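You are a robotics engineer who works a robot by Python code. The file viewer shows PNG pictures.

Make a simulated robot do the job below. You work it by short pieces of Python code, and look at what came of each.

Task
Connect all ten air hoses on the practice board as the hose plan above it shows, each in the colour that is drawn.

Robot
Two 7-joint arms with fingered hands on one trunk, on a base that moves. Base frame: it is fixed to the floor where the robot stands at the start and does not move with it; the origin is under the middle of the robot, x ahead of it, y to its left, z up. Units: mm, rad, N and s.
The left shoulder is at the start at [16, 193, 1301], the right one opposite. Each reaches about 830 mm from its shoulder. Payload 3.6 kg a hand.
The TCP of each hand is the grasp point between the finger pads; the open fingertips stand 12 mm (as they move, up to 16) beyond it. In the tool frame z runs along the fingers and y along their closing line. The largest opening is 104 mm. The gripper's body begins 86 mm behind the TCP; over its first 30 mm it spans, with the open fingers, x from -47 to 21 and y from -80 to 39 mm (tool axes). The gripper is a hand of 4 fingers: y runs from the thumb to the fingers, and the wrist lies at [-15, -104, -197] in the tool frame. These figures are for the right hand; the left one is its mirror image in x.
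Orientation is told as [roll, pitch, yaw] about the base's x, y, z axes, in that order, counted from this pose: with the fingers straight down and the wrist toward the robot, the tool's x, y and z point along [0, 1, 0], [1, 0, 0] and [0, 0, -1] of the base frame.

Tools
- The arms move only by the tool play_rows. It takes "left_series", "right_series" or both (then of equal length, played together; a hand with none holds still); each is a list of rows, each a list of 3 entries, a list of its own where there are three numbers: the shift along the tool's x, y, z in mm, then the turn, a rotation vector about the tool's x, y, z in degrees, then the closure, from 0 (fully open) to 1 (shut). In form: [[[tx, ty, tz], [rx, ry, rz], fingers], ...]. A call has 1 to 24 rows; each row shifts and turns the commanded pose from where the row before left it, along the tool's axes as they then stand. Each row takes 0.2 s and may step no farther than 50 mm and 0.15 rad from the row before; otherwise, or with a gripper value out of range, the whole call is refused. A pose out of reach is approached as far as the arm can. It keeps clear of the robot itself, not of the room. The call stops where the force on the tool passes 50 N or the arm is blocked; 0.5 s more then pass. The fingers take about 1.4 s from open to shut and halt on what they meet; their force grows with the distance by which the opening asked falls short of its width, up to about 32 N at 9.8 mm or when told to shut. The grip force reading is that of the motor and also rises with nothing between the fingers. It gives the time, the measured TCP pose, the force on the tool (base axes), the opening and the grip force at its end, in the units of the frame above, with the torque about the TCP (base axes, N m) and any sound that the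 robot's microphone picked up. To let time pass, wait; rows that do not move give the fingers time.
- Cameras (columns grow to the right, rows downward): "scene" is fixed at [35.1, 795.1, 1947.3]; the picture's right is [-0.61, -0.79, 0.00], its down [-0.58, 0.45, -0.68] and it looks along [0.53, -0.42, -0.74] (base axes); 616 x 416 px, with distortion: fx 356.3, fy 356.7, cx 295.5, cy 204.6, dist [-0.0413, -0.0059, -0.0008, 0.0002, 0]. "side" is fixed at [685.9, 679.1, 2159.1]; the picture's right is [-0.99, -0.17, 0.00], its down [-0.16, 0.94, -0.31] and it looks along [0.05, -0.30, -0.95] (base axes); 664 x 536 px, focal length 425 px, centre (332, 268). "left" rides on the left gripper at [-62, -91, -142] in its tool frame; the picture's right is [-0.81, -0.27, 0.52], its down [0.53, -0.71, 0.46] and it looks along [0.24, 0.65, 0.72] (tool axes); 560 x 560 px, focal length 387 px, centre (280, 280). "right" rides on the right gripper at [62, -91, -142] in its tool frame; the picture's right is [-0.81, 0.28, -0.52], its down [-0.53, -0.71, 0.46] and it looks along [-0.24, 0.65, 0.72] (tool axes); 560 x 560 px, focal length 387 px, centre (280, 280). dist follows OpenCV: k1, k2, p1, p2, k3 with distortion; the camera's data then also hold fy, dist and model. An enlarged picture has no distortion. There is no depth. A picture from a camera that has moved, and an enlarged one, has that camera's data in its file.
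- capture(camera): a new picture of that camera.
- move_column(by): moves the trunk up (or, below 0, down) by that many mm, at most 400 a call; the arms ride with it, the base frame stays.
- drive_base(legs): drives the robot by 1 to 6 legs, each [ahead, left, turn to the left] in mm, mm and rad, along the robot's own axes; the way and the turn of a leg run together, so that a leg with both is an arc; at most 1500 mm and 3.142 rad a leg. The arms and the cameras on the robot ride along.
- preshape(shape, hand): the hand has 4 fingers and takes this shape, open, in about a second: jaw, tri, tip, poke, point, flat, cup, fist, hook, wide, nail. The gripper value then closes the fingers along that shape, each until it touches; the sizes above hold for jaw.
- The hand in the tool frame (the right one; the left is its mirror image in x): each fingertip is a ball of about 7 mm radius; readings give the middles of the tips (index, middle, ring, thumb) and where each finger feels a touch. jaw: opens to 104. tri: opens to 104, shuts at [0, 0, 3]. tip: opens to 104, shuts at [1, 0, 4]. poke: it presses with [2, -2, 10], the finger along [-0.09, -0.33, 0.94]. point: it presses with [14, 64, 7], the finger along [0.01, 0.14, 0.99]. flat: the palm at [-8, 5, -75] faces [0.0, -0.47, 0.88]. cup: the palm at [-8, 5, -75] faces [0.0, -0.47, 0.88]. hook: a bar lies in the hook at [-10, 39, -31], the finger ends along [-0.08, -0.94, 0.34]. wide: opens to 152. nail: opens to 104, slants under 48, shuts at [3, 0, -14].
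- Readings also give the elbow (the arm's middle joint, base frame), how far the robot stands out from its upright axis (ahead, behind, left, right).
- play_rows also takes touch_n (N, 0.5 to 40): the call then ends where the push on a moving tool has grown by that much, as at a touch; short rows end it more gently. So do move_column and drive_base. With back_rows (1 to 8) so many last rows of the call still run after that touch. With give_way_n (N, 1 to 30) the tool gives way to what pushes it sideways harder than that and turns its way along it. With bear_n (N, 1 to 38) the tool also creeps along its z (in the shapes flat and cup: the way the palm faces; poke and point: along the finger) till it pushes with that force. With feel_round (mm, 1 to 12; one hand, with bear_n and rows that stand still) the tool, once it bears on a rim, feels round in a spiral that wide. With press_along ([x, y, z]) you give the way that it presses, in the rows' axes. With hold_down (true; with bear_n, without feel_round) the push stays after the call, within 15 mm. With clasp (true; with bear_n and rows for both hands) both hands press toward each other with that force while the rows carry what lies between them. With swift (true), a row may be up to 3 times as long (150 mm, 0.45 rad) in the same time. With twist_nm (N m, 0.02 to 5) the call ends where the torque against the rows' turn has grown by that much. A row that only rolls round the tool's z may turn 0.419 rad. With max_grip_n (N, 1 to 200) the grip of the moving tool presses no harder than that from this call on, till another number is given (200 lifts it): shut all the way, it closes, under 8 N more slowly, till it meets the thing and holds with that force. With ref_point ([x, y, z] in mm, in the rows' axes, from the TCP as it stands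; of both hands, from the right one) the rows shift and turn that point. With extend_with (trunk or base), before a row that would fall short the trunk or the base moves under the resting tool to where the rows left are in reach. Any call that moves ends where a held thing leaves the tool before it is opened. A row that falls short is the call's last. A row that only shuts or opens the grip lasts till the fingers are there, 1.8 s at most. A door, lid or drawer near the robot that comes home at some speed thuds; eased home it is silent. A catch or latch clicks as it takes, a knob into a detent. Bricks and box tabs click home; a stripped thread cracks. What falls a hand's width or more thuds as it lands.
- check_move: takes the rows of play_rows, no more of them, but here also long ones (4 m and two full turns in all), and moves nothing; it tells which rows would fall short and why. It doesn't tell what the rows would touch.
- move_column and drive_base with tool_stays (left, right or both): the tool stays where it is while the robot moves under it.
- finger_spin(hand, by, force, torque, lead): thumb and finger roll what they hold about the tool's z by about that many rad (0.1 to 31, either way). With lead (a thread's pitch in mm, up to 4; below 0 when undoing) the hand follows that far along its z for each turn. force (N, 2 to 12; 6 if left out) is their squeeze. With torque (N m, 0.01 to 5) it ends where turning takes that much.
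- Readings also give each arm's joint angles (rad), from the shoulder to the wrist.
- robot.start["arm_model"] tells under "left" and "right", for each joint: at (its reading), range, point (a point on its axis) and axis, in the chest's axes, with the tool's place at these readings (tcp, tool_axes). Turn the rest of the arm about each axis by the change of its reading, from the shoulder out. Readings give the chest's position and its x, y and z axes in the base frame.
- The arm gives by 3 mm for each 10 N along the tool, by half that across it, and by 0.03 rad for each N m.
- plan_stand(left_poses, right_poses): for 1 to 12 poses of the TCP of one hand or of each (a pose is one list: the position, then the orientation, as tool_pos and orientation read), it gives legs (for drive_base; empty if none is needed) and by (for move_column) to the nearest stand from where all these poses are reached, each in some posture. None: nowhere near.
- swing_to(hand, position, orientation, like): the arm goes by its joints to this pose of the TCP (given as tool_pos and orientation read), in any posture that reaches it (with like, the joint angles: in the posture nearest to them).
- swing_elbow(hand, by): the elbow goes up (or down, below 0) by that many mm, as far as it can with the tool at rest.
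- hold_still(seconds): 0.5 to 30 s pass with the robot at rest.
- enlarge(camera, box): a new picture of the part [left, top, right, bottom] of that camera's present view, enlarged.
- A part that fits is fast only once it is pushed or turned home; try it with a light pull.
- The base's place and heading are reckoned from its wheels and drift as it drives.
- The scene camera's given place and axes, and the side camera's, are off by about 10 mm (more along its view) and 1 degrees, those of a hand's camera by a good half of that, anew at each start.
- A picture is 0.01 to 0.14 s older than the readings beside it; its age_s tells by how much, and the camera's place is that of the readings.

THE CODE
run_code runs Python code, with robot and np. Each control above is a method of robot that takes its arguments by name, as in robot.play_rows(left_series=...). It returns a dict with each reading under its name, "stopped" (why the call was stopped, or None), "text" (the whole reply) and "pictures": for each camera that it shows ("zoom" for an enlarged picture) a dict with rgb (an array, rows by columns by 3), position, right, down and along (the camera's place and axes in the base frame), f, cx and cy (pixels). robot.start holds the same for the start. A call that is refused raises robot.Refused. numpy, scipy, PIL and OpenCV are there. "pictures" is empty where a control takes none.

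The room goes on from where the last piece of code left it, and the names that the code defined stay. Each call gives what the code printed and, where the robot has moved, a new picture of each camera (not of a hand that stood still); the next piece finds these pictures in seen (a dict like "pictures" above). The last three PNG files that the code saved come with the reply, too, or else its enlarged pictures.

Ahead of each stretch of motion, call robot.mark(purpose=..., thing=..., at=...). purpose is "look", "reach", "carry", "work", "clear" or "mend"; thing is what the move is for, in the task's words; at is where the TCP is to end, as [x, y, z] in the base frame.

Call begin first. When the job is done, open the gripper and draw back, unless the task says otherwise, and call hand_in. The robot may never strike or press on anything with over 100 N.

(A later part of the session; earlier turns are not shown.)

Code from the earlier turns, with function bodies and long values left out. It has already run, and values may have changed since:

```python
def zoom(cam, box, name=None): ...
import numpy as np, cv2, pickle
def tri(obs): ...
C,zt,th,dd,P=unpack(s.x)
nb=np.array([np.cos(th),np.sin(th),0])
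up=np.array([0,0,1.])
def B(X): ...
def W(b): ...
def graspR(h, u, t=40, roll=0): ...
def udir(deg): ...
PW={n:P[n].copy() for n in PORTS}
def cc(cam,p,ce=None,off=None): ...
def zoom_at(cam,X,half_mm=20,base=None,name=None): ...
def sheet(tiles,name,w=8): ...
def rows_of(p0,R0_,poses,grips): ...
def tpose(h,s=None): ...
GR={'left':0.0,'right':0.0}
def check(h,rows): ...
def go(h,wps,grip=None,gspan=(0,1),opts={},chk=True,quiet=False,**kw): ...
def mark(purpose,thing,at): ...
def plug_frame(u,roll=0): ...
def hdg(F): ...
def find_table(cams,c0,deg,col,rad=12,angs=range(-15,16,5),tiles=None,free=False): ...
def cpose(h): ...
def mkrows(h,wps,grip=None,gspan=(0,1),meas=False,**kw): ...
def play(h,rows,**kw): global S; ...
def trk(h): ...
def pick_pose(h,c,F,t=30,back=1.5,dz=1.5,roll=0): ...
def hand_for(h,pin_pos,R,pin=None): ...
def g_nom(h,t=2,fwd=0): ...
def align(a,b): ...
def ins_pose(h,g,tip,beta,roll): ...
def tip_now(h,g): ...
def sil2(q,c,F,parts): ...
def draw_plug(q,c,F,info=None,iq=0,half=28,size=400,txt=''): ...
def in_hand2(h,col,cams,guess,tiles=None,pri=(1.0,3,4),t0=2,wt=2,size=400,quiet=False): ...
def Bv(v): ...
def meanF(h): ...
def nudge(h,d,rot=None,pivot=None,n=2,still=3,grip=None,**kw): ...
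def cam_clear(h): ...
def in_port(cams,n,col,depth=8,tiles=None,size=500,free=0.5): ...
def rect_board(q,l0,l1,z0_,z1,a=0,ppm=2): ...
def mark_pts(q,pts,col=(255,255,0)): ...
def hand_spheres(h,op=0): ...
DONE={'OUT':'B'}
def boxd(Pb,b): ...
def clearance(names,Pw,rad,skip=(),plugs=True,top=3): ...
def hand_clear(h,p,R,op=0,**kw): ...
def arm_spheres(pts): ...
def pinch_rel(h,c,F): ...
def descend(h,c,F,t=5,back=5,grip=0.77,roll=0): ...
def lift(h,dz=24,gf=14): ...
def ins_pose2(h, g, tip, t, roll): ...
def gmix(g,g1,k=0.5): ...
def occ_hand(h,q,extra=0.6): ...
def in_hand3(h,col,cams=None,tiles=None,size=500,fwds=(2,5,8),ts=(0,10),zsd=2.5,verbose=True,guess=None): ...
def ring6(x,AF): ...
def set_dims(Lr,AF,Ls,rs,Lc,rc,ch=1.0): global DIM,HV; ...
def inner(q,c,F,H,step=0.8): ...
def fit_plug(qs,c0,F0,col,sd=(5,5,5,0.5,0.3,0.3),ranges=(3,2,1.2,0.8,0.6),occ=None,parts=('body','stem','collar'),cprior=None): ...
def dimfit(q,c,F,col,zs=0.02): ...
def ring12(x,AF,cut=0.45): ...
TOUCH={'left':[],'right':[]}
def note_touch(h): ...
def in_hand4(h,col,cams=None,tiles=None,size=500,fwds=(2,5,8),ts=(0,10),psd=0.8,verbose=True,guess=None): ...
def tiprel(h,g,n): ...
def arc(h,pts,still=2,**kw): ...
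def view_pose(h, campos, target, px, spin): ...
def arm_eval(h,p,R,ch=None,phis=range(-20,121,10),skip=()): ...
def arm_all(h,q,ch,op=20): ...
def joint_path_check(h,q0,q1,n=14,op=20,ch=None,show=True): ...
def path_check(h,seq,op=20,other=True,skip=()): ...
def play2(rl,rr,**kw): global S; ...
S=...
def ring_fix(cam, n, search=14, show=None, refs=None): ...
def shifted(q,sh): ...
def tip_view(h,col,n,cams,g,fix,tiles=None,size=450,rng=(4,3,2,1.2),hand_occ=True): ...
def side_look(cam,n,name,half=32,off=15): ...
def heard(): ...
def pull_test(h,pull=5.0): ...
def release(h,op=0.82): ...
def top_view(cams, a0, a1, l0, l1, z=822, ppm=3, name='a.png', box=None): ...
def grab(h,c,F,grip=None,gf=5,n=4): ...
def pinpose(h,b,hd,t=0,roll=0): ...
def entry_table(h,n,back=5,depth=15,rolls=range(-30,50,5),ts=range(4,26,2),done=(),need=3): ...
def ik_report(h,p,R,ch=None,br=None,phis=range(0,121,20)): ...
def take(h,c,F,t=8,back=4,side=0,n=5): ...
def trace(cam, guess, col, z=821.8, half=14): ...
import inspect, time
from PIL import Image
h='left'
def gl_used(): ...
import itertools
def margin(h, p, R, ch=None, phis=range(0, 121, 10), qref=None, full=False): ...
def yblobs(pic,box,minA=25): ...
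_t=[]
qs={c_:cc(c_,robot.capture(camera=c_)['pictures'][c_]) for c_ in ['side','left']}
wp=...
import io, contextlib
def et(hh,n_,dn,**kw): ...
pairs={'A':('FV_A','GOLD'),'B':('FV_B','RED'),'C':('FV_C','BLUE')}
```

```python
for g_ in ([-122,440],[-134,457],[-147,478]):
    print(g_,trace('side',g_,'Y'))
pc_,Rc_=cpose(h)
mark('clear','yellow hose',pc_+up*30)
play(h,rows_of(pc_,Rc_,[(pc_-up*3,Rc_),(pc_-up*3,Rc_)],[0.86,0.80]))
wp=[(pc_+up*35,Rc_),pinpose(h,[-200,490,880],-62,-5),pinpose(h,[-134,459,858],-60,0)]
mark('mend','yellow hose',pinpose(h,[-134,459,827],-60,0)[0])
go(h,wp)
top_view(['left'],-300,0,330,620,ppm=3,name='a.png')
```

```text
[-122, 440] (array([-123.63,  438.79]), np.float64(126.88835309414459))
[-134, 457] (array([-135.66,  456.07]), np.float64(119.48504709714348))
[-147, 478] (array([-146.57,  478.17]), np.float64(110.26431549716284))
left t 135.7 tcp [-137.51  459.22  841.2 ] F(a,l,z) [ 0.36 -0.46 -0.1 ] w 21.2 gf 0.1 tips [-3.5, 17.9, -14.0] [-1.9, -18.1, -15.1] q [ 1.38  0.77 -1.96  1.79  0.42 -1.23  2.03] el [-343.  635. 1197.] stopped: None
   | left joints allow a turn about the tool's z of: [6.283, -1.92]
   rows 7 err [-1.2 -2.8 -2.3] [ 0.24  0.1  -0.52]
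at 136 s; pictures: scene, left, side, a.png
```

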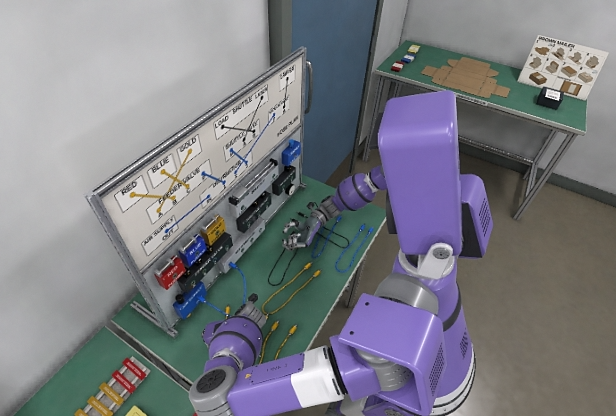

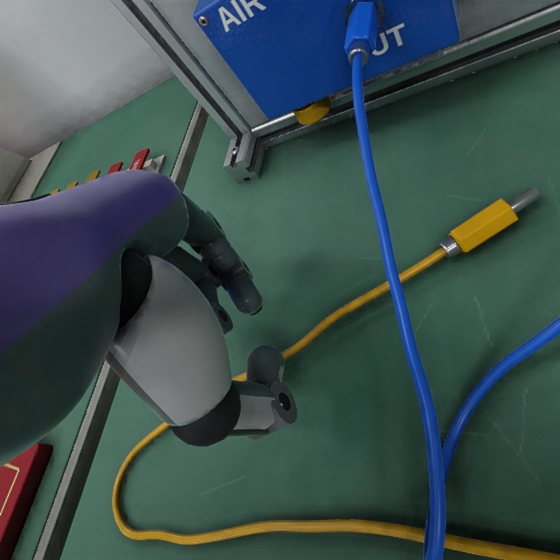

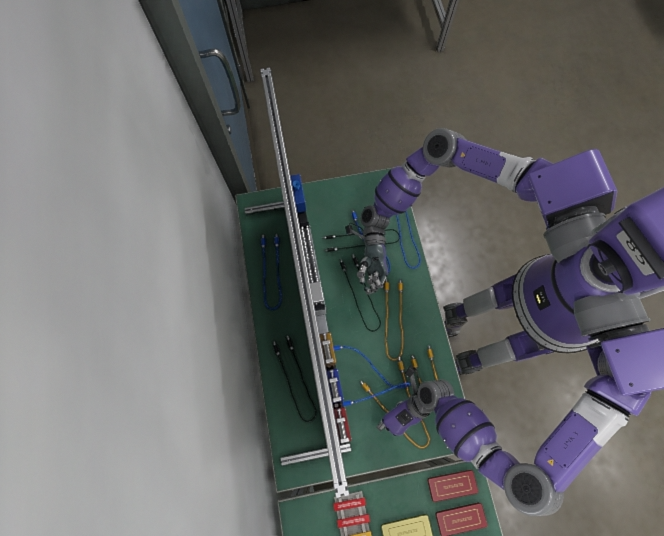

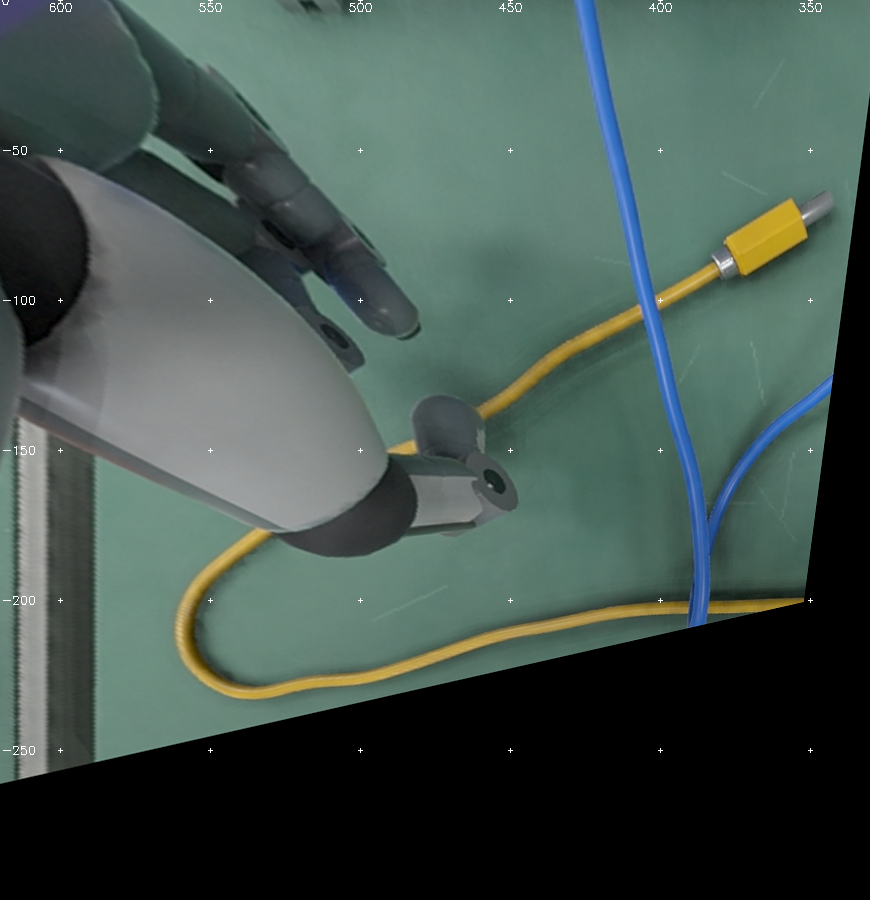

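```python
cH=W([-136.5,457.5,822]); FH=plug_frame(udir(-60))
go(h,[pinpose(h,[-136.5,457.5,830.5],-60,0,0)],meas=True,ds=12,chk=False)
grab(h,cH,FH)
lift(h,dz=16,gf=8)
zoom('left',[180,250,380,450],'a.png')
```

```text
left t 136.8 tcp [-137.13  459.94  817.  ] F(a,l,z) [ 0.82 -0.09 -0.5 ] w 21.2 gf 0.0 tips [-3.5, 17.9, -14.0] [-1.9, -18.1, -15.1] q [ 1.33  0.73 -1.96  1.71  0.38 -1.2   2.05] el [-342.  626. 1183.] stopped: None
   | left joints allow a turn about the tool's z of: [3.142, -2.094]
   rows 4 err [0.7 0.3 1. ] [0.23 0.18 0.23]
pressed: pinch rel plug [0.56 2.24 6.59] [0.19 0.55 1.63] [[-6.2, 14.8, -7.2], None, None, None]
shut: pinch rel plug [1.01 2.11 5.8 ] w 0.0 gf 4.5 [-4.3, 5.0, -12.8] [-2.4, -7.4, -15.2]
left t 141.2 tcp [-136.84  461.    830.4 ] F(a,l,z) [0.49 0.46 0.  ] w 0.0 gf 8.2 tips [-6.5, 4.7, -12.9] [-3.9, -7.9, -15.4] q [ 1.34  0.76 -1.94  1.75  0.41 -1.22  2.03] el [-345.  631. 1189.] stopped: None
   | left joints allow a turn about the tool's z of: [6.283, -1.92]
at 141 s; pictures: scene, left, side, a.png
```

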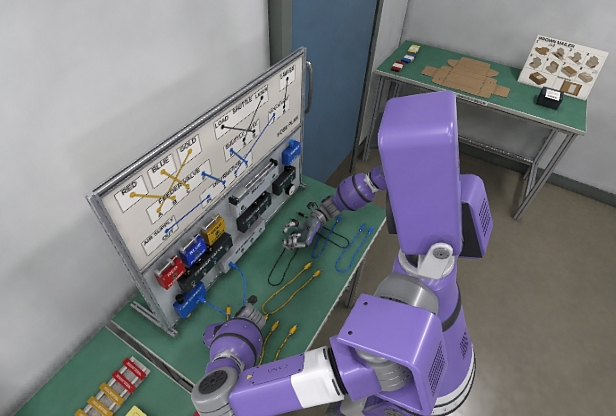

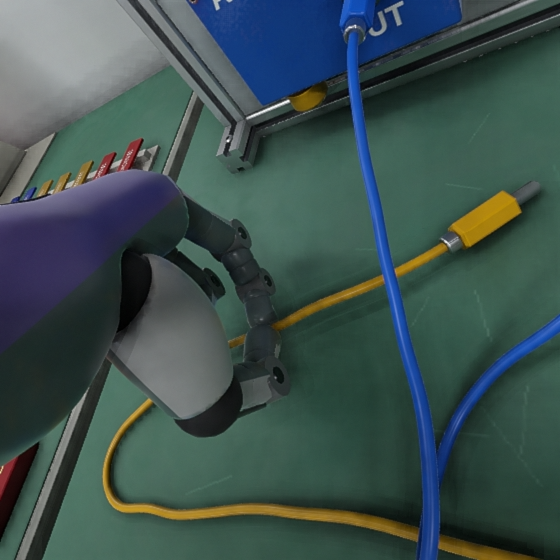

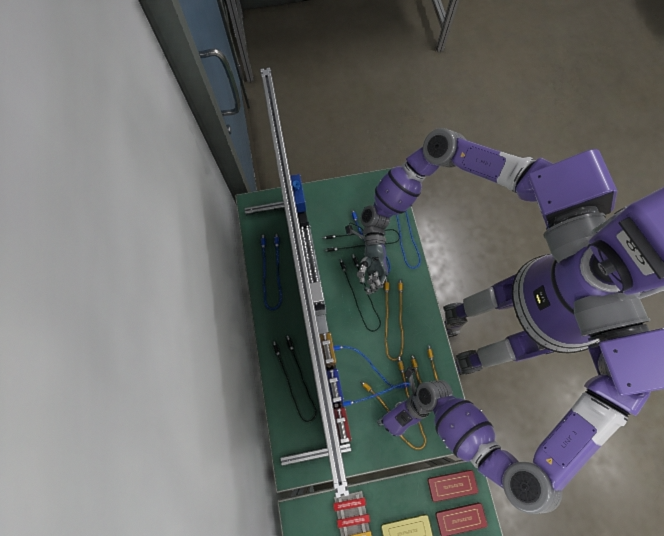

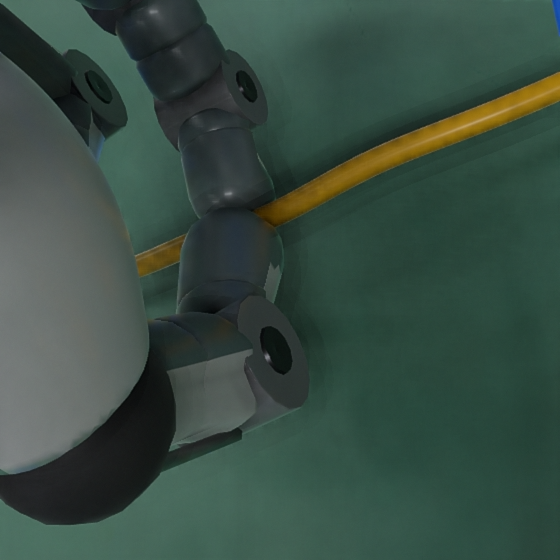

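```python
wp=[pinpose(h,[-168,562,846],-60,0),pinpose(h,[-170,568,834],-60,0)]
print(hand_clear(h,*wp[-1],20))
go(h,wp,ds=20)
top_view(['side'],-420,0,200,680,ppm=2.0,name='a.png')
```

```text
[(5.5, 'TABLE', 'th'), (22.0, 'BOXES', 'rPIP'), (29.3, 'TABLE2', 'iDIP')]
left t 143.2 tcp [-171.63  570.2   819.8 ] F(a,l,z) [-0.64 -0.29 -0.6 ] w 0.0 gf 8.3 tips [-6.5, 4.7, -12.9] [-3.9, -7.9, -15.4] q [ 1.33  1.04 -2.    1.79  0.29 -1.    2.  ] el [-404.  694. 1214.] stopped: None
   | left joints allow a turn about the tool's z of: [6.283, -2.269]
   rows 8 err [-0.1 -0.3  0.3] [-0.09  0.07  0.17]
at 143 s; pictures: scene, left, side, a.png
```

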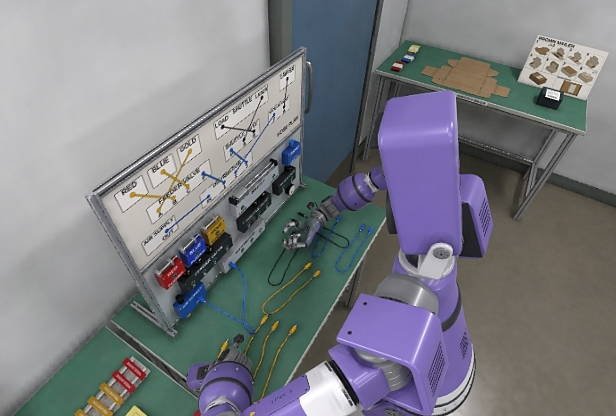

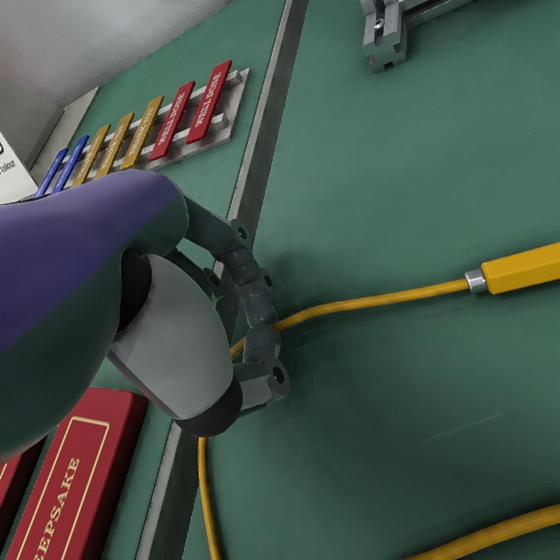

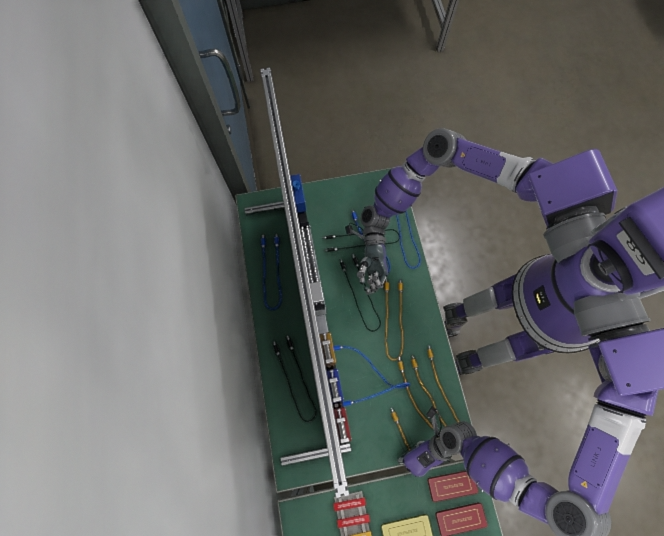

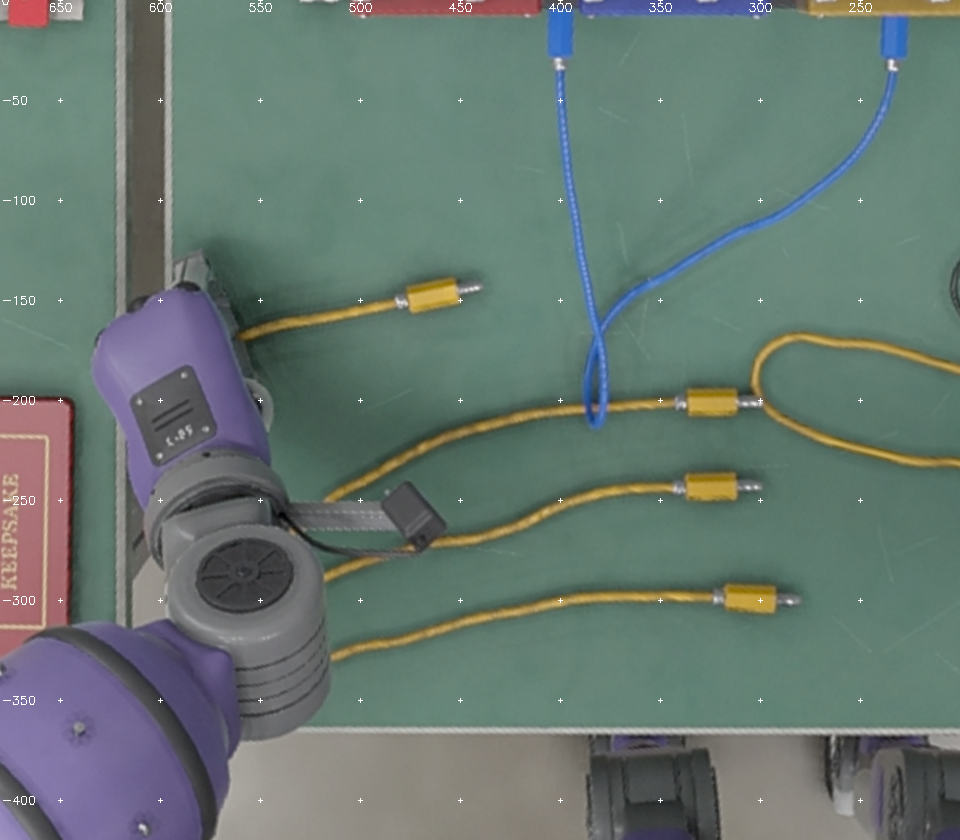

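```python
tl=[]
c1,F1=find_table(['side'],W([-243,324,zt]),-88,'Y',tiles=tl)
print(B(c1),hdg(F1))
pc_,Rc_=cpose(h)
mark('clear','yellow hose',pc_+up*30)
play(h,rows_of(pc_,Rc_,[(pc_-up*2,Rc_),(pc_-up*2,Rc_)],[0.86,0.79]))
pk,Rk=pick_pose(h,c1,F1,t=8,back=4)
print(B(pk),margin(h,pk,Rk),margin(h,pk+up*28,Rk))
wp=[(pc_+up*40,Rc_),pinpose(h,[-215,440,895],-75,0),(pk+up*28,Rk)]
print(check(h,mkrows(h,wp)[0]))
sheet(tl,'a.png',4)
```

```text
plug [-242.09  324.54  825.48] hdg -88.6 pitch -0.0 roll -0 score 0.91 inl 115/130
[-242.09  324.54  825.48] -88.57651310165554
[-242.2   329.29  812.23] (70, [0.71, 0.76, -1.43, 2.01, -0.03, -1.14, 1.58], 0.5, (135.8, 'TABLE', 'fore'), 0, 120) (70, [0.74, 0.79, -1.41, 2.1, 0.02, -1.21, 1.55], 0.41, (161.0, 'TABLE', 'fore'), 0, 120)
(True, 'every row is in reach\nleft fingertips at the last pose, as now bent (base frame): [[476.0, 527.0, 855.0], [449.0, 534.0, 887.0], [440.0, 549.0, 893.0], [441.0, 513.0, 856.0]]')
at 144 s; pictures: scene, left, side, a.png
```

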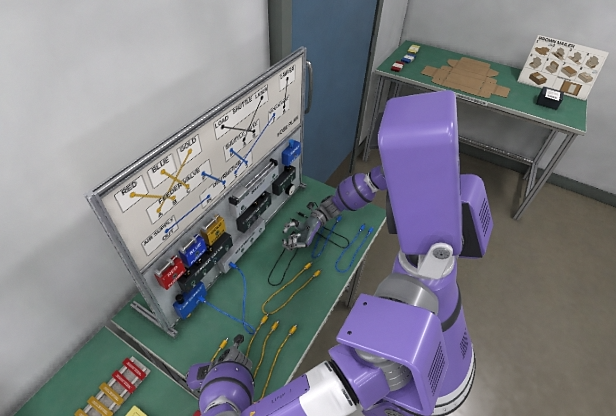

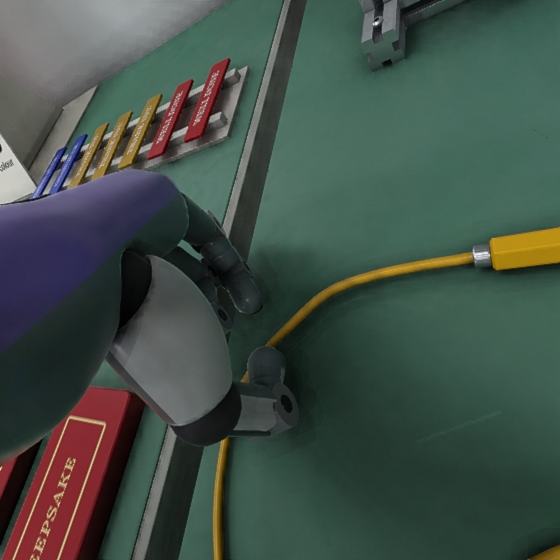

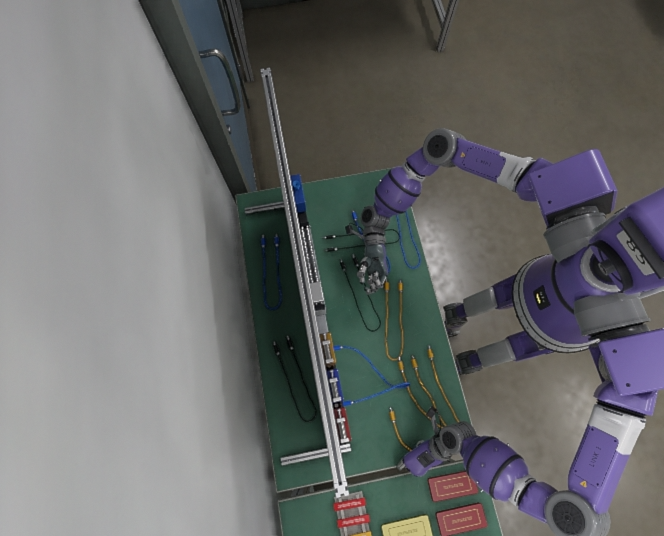

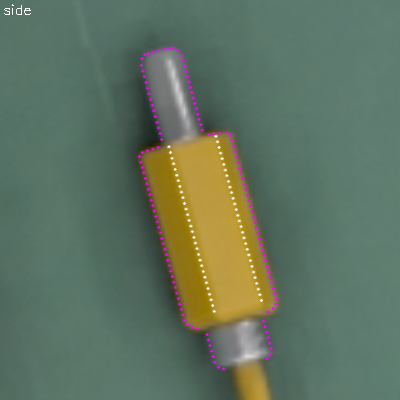

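```python
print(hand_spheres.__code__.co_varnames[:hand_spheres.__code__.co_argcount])
hs=hand_spheres(h,pk,Rk,22)
for nm_,P_,r_ in zip(*hs):
    b_=B(P_)
    if b_[2]<900: print(nm_,np.round(b_),r_)
```

```text
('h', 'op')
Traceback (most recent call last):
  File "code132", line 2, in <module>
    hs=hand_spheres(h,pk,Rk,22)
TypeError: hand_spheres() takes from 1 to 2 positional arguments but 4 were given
at 144 s; pictures: none, as the robot has not moved
```

```python
hs=hand_spheres(h,22)
print(type(hs),len(hs))
if len(hs)==3:
    for nm_,P_,r_ in zip(*hs): print(nm_,np.round(P_),np.round(B(pk+Rk@np.array(P_))),r_)
else:
    for x_ in hs: print(x_)
```

```text
<class 'tuple'> 3
cam [ -64. -113. -164.] [-354.  286.  984.] 8.0
cam [ -64. -113. -148.] [-354.  284.  968.] 8.0
cam [ -64.  -97. -164.] [-338.  286.  984.] 8.0
cam [ -64.  -97. -148.] [-338.  284.  968.] 8.0
cam [ -62. -113. -164.] [-354.  288.  983.] 8.0
cam [ -62. -113. -148.] [-354.  286.  967.] 8.0
cam [ -62.  -97. -164.] [-338.  288.  983.] 8.0
cam [ -62.  -97. -148.] [-338.  286.  967.] 8.0
brk [ -55. -104. -160.] [-345.  295.  978.] 8.0
brk [ -45. -100. -162.] [-342.  305.  979.] 8.0
brk [ -35.  -96. -163.] [-338.  315.  979.] 8.0
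brk [ -25.  -92. -165.] [-334.  325.  979.] 8.0
flange [  15.  -62. -141.] [-305.  362.  950.] 40.0
flange [  15.  -78. -162.] [-321.  365.  971.] 42.0
wrist [  15. -104. -197.] [-347.  369. 1005.] 62.0
palm [  -3.  -45. -122.] [-288.  342.  933.] 19.0
palm [  -3.  -25. -106.] [-267.  340.  917.] 19.0
palm [ -3.  -4. -89.] [-247.  339.  901.] 19.0
palm [ -3.  17. -72.] [-225.  337.  884.] 19.0
palm [  12.  -45. -122.] [-288.  357.  931.] 19.0
palm [  12.  -25. -106.] [-267.  355.  915.] 19.0
palm [ 12.  -4. -89.] [-247.  353.  899.] 19.0
palm [ 12.  17. -72.] [-226.  352.  882.] 19.0
palm [  28.  -45. -122.] [-288.  373.  929.] 19.0
palm [  28.  -25. -106.] [-268.  371.  913.] 19.0
palm [ 28.  -4. -89.] [-247.  369.  896.] 19.0
palm [ 28.  17. -72.] [-226.  367.  880.] 19.0
thb [ -4. -45. -90.] [-287.  337.  902.] 19.0
thb [ -2. -52. -66.] [-294.  335.  878.] 19.0
thb [  0. -53. -44.] [-296.  334.  856.] 12.0
thb [  0. -52. -31.] [-294.  332.  843.] 9.0
thIP [  1. -48. -20.] [-290.  332.  832.] 10.0
th [ -1. -35. -17.] [-277.  330.  829.] 8.5
th [ -3. -23. -14.] [-265.  328.  827.] 8.5
iMCP [ -6.  25. -76.] [-217.  335.  888.] 11.0
i [ -5.  38. -54.] [-204.  333.  866.] 9.0
iPIP [ -4.  52. -33.] [-191.  331.  845.] 9.5
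i [ -3.  46. -25.] [-196.  331.  837.] 8.0
iDIP [ -2.  36. -18.] [-206.  331.  830.] 8.5
i [ -4.  19. -14.] [-223.  328.  826.] 7.0
mPIP [ 12.  31. -31.] [-212.  346.  841.] 9.0
m [ 11.  16. -33.] [-227.  345.  843.] 8.0
mDIP [ 10.   1. -34.] [-242.  344.  845.] 8.0
m [ 12.  28. -54.] [-215.  349.  864.] 9.0
rPIP [ 29.  27. -38.] [-216.  364.  846.] 9.0
r [ 28.  13. -40.] [-230.  363.  848.] 8.0
rDIP [ 27.  -2. -42.] [-245.  362.  850.] 8.0
r [ 29.  25. -58.] [-218.  367.  866.] 9.0
at 144 s; pictures: none, as the robot has not moved
```

```python
pk,Rk=pick_pose(h,c1-F1[:,1]*3,F1,t=8,back=4,roll=-3)
print(B(pk),F1[:,1]@nb)
wp=[(pc_+up*40,Rc_),pinpose(h,[-235,410,905],-75,0),(pk+up*24,Rk)]
mark('reach','yellow hose',pk)
go(h,wp,grip=0.815)
tl=[]
c1,F1=find_table(['left'],c1,hdg(F1),'Y',rad=6,angs=range(-6,7,3),tiles=tl)
print('pinch rel',pinch_rel(h,c1,F1))
sheet(tl,'a.png',4)
zoom_at('right',c1+up*15,70,name='b.png')
```

```text
[-244.43  329.23  812.26] 0.9996878055176704
left t 146.4 tcp [-245.93  329.93  834.8 ] F(a,l,z) [ 0.89 -1.61 -0.2 ] w 20.1 gf 0.0 tips [-1.8, 16.6, -13.9] [-3.3, -17.5, -14.5] q [ 1.24  0.72 -2.05  2.1  -0.02 -1.23  2.04] el [-352.  624. 1158.] stopped: None
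   | left joints allow a turn about the tool's z of: [5.934, -1.571]
   rows 9 err [-1.6  0.1 -1.5] [-0.04  0.19  0.16]
plug [-243.68  325.12  825.48] hdg -88.5 pitch 0.0 roll 2 score 0.69 inl 90/128
pinch rel [-4.09 -1.86 24.14]
at 146 s; pictures: scene, left, side, a.png, b.png
```

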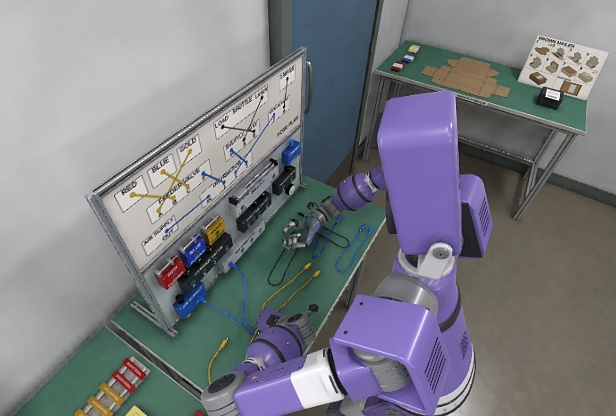

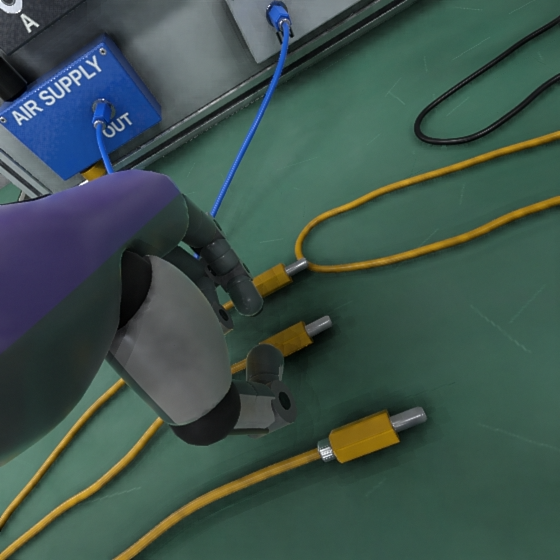

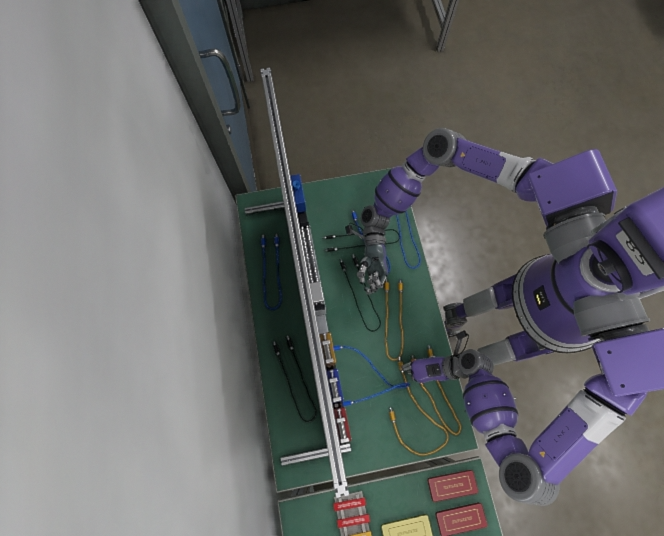

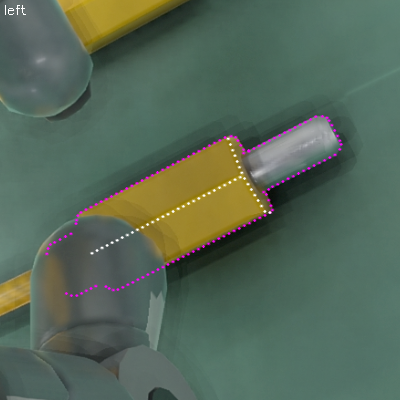

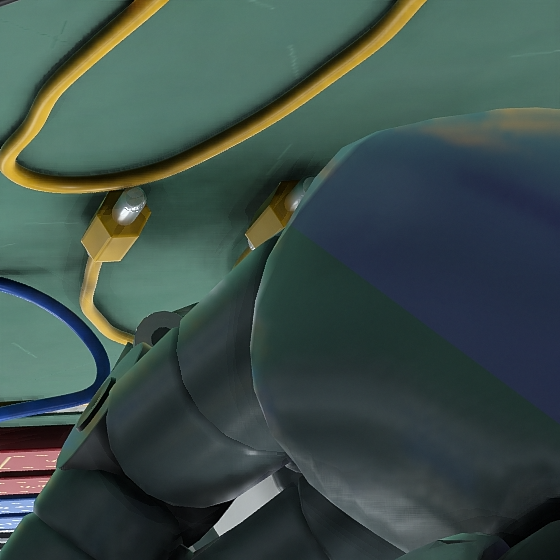

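```python
def press_down(h,n=4,F_=3):
    p,R=tpose(h)
    pa=np.round(R.T@(-up),3).tolist()
    play(h,[[[0,0,0],[0,0,0],GR[h]]]*n,bear_n=F_,press_along=pa)
    return pa
def shut_down(h,gf=5,F_=3):
    p,R=tpose(h)
    pa=np.round(R.T@(-up),3).tolist()
    play(h,[[[0,0,0],[0,0,0],1.0]]*2,bear_n=F_,press_along=pa,max_grip_n=gf)
def take2(h,c,F,t=8,back=4,side=0,roll=0,zmax=4.2,shut=True):
    p,R=pick_pose(h,c+F[:,1]*side,F,t=t,back=back,roll=roll)
    go(h,[(p+up*12,R),(p+up*1.5,R)],ds=9,blend=0.3,meas=True,quiet=True,chk=False)
    print('low: pinch rel',np.round(pinch_rel(h,c,F),1),S[h+'_contact_force'],S['stopped'])
    press_down(h,5)
    pr=pinch_rel(h,c,F)
    print('pressed: pinch rel',np.round(pr,1),meanF(h),S.get(h+'_touch'))
    if pr[2]>zmax or not shut:
        print('NOT SHUT'); return False
    shut_down(h)
    print('shut: pinch rel',np.round(pinch_rel(h,c,F),1),'w',S[h+'_grip_width'],'gf',S[h+'_gripper_force'],S[h+'_fingertips'][0],S[h+'_fingertips'][3],S.get(h+'_touch'))
    note_touch(h)
    return True
print([k for k in S if 'touch' in k], TOUCH)
ok=take2(h,c1,F1,t=8,back=4,side=-3,roll=-3)
zoom('left',[180,250,380,450],'a.png')
```

```text
[] {'left': [], 'right': []}
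low: pinch rel [-3.8 -1.5  4.9] [-0.1, -0.7, -0.4] None
pressed: pinch rel [-2.7 -2.3  4.1] [-0.4  -0.05  2.23] [None, None, None, [1.9, -20.1, -8.2]]
shut: pinch rel [-2.6 -1.7  2.4] w 8.2 gf 4.8 [-2.3, 9.6, -13.7] [-2.8, -13.3, -16.0] [[-2.7, 4.6, -12.5], None, None, [-2.8, -8.4, -12.5]]
at 150 s; pictures: scene, left, side, a.png
```

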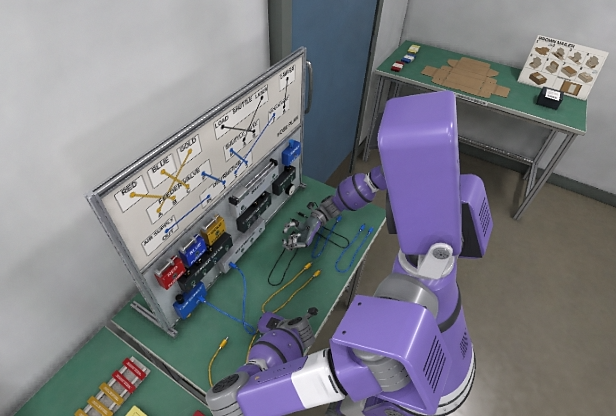

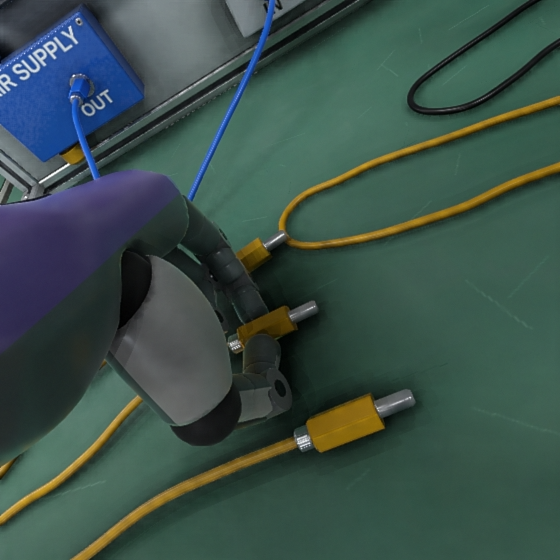

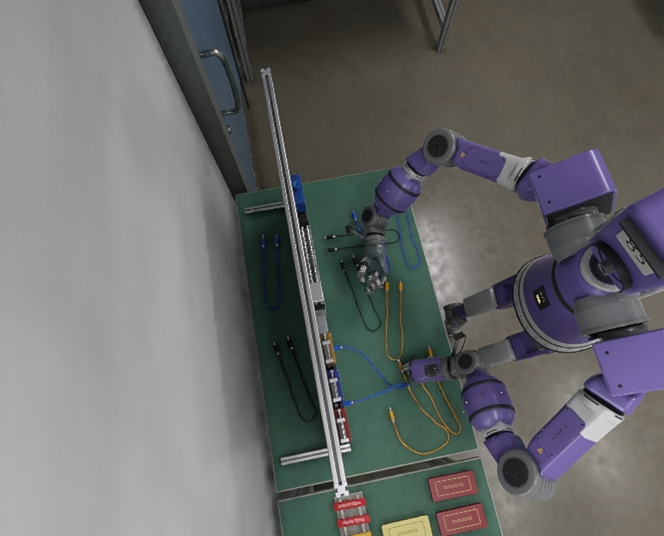

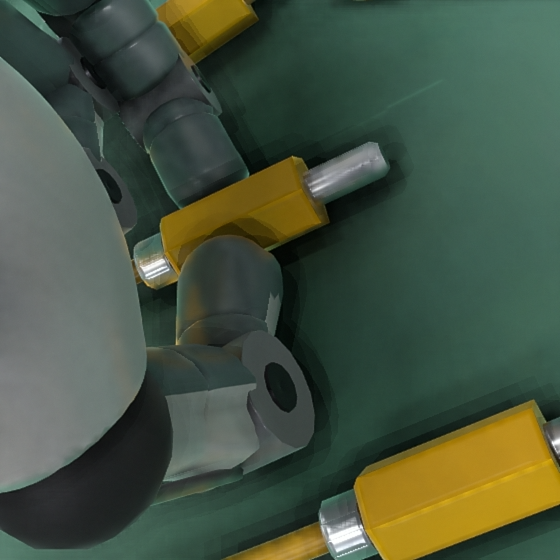

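```python
mark('carry','yellow hose',PW['FV_A']-nb*15)
lift(h,dz=32,gf=14)
note_touch(h)
tl=[]
res_=in_hand4(h,'Y',tiles=tl)
print(type(res_),len(res_))
print(res_)
sheet(tl,'a.png',3)
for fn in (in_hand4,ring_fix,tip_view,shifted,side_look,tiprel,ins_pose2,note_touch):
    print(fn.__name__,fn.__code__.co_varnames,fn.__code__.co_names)
```

```text
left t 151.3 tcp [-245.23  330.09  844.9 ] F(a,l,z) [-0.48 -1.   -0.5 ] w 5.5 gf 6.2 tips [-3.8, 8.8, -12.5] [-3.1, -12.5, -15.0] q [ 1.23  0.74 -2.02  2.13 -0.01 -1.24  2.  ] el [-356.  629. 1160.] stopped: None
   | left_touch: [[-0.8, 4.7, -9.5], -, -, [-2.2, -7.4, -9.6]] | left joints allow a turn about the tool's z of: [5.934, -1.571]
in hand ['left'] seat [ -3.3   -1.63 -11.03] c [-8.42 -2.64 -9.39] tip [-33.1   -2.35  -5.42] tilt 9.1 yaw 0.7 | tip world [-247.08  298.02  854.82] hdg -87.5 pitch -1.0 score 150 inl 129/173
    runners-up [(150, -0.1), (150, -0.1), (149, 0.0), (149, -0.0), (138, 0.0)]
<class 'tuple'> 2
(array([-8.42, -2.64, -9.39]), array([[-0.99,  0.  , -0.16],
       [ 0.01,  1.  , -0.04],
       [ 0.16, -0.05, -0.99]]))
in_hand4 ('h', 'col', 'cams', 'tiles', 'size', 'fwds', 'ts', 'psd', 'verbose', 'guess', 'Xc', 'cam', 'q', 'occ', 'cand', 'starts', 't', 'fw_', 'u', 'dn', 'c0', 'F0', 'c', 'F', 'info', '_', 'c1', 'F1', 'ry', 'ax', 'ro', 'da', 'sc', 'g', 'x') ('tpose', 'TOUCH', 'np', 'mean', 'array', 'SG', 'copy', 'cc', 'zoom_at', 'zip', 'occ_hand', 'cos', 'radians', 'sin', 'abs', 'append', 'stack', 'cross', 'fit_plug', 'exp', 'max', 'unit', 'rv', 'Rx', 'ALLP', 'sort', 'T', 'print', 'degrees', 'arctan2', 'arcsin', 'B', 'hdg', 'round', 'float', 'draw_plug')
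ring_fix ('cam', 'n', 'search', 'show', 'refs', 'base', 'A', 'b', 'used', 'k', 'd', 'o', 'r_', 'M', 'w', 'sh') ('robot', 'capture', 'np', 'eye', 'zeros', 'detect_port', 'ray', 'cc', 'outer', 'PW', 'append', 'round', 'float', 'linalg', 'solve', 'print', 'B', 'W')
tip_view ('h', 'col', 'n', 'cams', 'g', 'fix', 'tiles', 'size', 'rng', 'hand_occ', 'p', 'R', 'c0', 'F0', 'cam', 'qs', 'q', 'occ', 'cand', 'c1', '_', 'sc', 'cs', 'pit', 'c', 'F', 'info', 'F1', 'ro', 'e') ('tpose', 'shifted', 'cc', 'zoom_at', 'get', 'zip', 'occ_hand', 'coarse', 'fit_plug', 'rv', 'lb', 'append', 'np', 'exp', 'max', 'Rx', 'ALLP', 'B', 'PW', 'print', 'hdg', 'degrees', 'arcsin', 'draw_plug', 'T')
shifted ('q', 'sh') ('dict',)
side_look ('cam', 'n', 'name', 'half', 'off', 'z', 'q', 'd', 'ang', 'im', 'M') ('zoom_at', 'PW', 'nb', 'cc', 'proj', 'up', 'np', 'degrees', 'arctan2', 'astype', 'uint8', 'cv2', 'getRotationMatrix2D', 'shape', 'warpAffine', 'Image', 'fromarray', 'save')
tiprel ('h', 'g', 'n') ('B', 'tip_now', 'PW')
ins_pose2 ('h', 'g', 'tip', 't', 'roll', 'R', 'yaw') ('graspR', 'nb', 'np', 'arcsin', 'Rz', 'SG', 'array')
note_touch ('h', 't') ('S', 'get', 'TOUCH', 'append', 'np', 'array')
at 151 s; pictures: scene, left, side, a.png
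```

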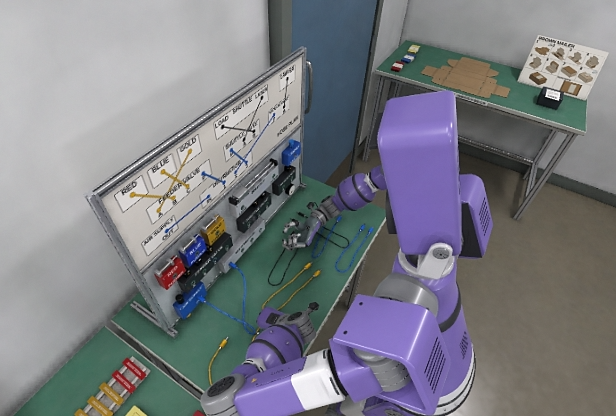

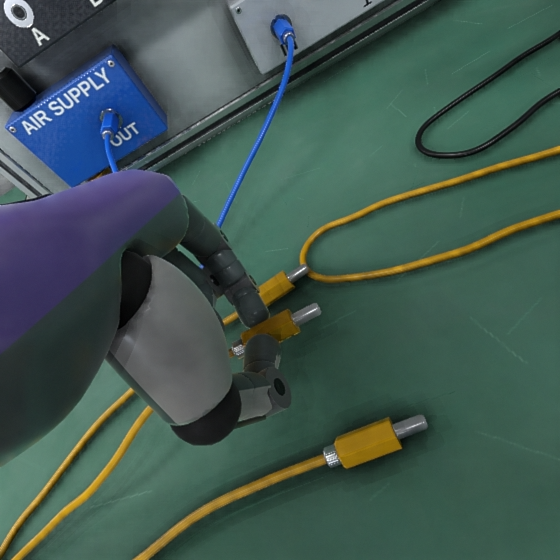

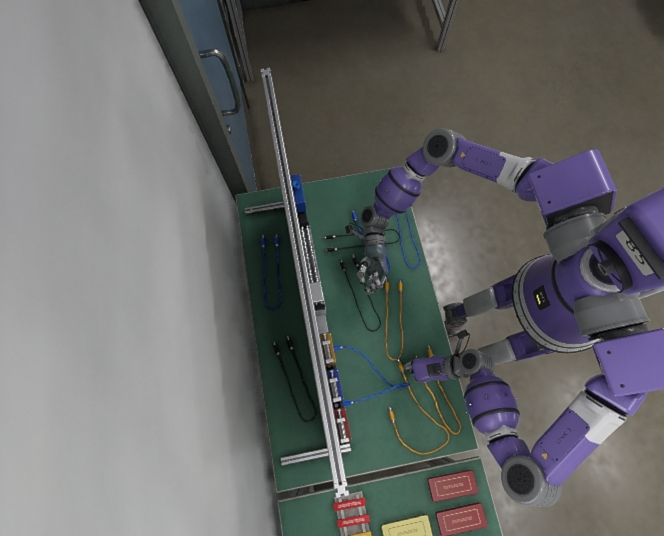

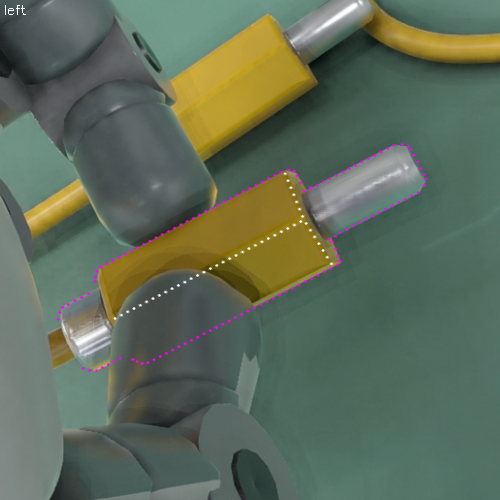

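```python
g=res_
top_view(['side'],-400,-100,400,640,ppm=3.5,name='a.png')
n_='FV_A'
for ro in (15,20,25,30):
    pp,RR=ins_pose2(h,g,PW[n_]-nb*14,14,ro)
    pi_,Ri_=ins_pose2(h,g,PW[n_]+nb*13,14,ro)
    print(ro,np.round(B(pp)),margin(h,pp,RR),hand_clear(h,pi_,Ri_,8))
```

```text
15 [-45. 399. 965.] (80, [1.4, 0.51, -1.43, 1.48, 0.87, -1.7, 2.61], 0.3, (81.4, 'BLUE', 'fore'), 0, 120) [(1.8, 'BLUE', 'cam'), (9.6, 'PANEL', 'cam'), (10.0, 'FV', 'i')]
20 [-45. 398. 965.] (80, [1.4, 0.55, -1.42, 1.5, 0.92, -1.64, 2.61], 0.37, (83.4, 'BLUE', 'fore'), 0, 120) [(5.9, 'BLUE', 'cam'), (9.6, 'PANEL', 'cam'), (10.0, 'FV', 'i')]
25 [-45. 396. 965.] (70, [1.26, 0.57, -1.19, 1.52, 0.85, -1.66, 2.52], 0.34, (84.7, 'RED', 'fore'), 0, 120) [(8.7, 'BLUE', 'cam'), (9.6, 'PANEL', 'cam'), (10.0, 'FV', 'i')]
30 [-45. 395. 965.] (70, [1.24, 0.6, -1.17, 1.53, 0.91, -1.59, 2.51], 0.41, (85.9, 'RED', 'fore'), 0, 120) [(9.6, 'PANEL', 'cam'), (10.0, 'FV', 'i'), (10.2, 'BLUE', 'cam')]
at 151 s; pictures: a.png
```

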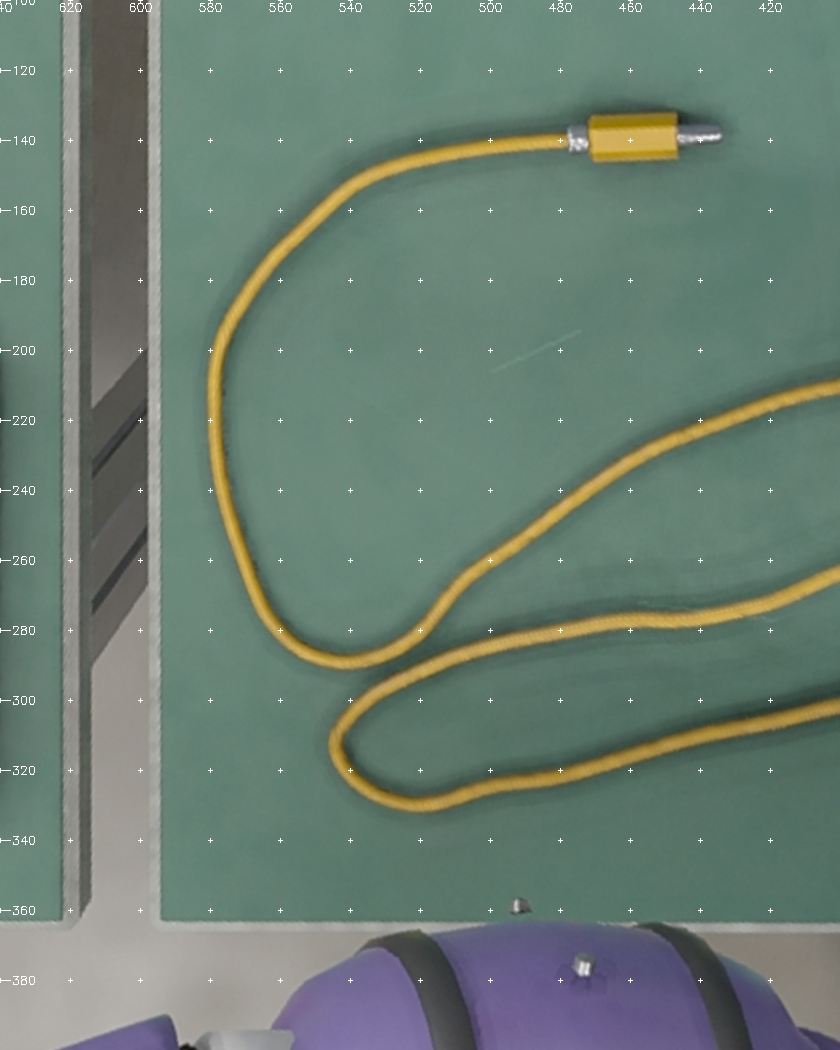

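```python
def tippose(h,g,b,hd,t,roll=0):
    R=graspR(h,udir(hd),t,roll)
    tipt=g[0]+g[1][:,0]*25
    return (W(b)-R@tipt,R)
TR=(14,25)
pp,RR=ins_pose2(h,g,PW[n_]-nb*14,*TR)
wp=[tippose(h,g,[-225,325,950],-72,8,3),tippose(h,g,[-120,385,990],-22,12,18),(pp-nb*25+up*2,RR),(pp,RR)]
for w_ in wp: print(margin(h,*w_),hand_clear(h,*w_,8)[0])
go(h,wp,ds=32)
TOUCH[h]=[]; note_touch(h)
side_look('right',n_,'a.png')
zoom_at('side',PW[n_]-nb*20,35,name='b.png')
zoom_at('left',PW[n_]-nb*15,35,name='c.png')
```

```text
(70, [0.91, 0.83, -1.31, 2.34, 0.3, -1.62, 1.72], 0.17, (213.4, 'BOXES', 'upper'), 0, 120) (126.2, 'TABLE', 'i')
(80, [1.32, 0.78, -1.4, 2.02, 0.87, -1.7, 2.46], 0.3, (181.1, 'RED', 'fore'), 50, 120) (123.7, 'FV', 'iPIP')
(70, [1.22, 0.62, -1.19, 1.65, 0.85, -1.7, 2.58], 0.3, (106.9, 'RED', 'fore'), 0, 120) (40.5, 'BLUE', 'cam')
(70, [1.26, 0.57, -1.19, 1.52, 0.85, -1.66, 2.52], 0.34, (84.7, 'RED', 'fore'), 0, 120) (18.0, 'BLUE', 'cam')
left t 155.0 tcp [-45.48 395.72 964.1 ] F(a,l,z) [-0.82  0.09  0.2 ] w 4.7 gf 6.2 tips [-3.8, 8.3, -13.4] [-3.1, -12.5, -15.0] q [ 1.4   0.6  -1.42  1.53  0.98 -1.55  2.61] el [-310.  590. 1206.] stopped: None
   | left_touch: [[-1.2, 4.2, -10.5], -, -, [-0.5, -7.7, -9.6]] | left joints allow a turn about the tool's z of: [6.283, -0.873]
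   rows 16 err [-0.4 -1.  -0.8] [ 0.01 -0.29 -0.14]
at 155 s; pictures: scene, left, side, a.png, b.png, c.png
```

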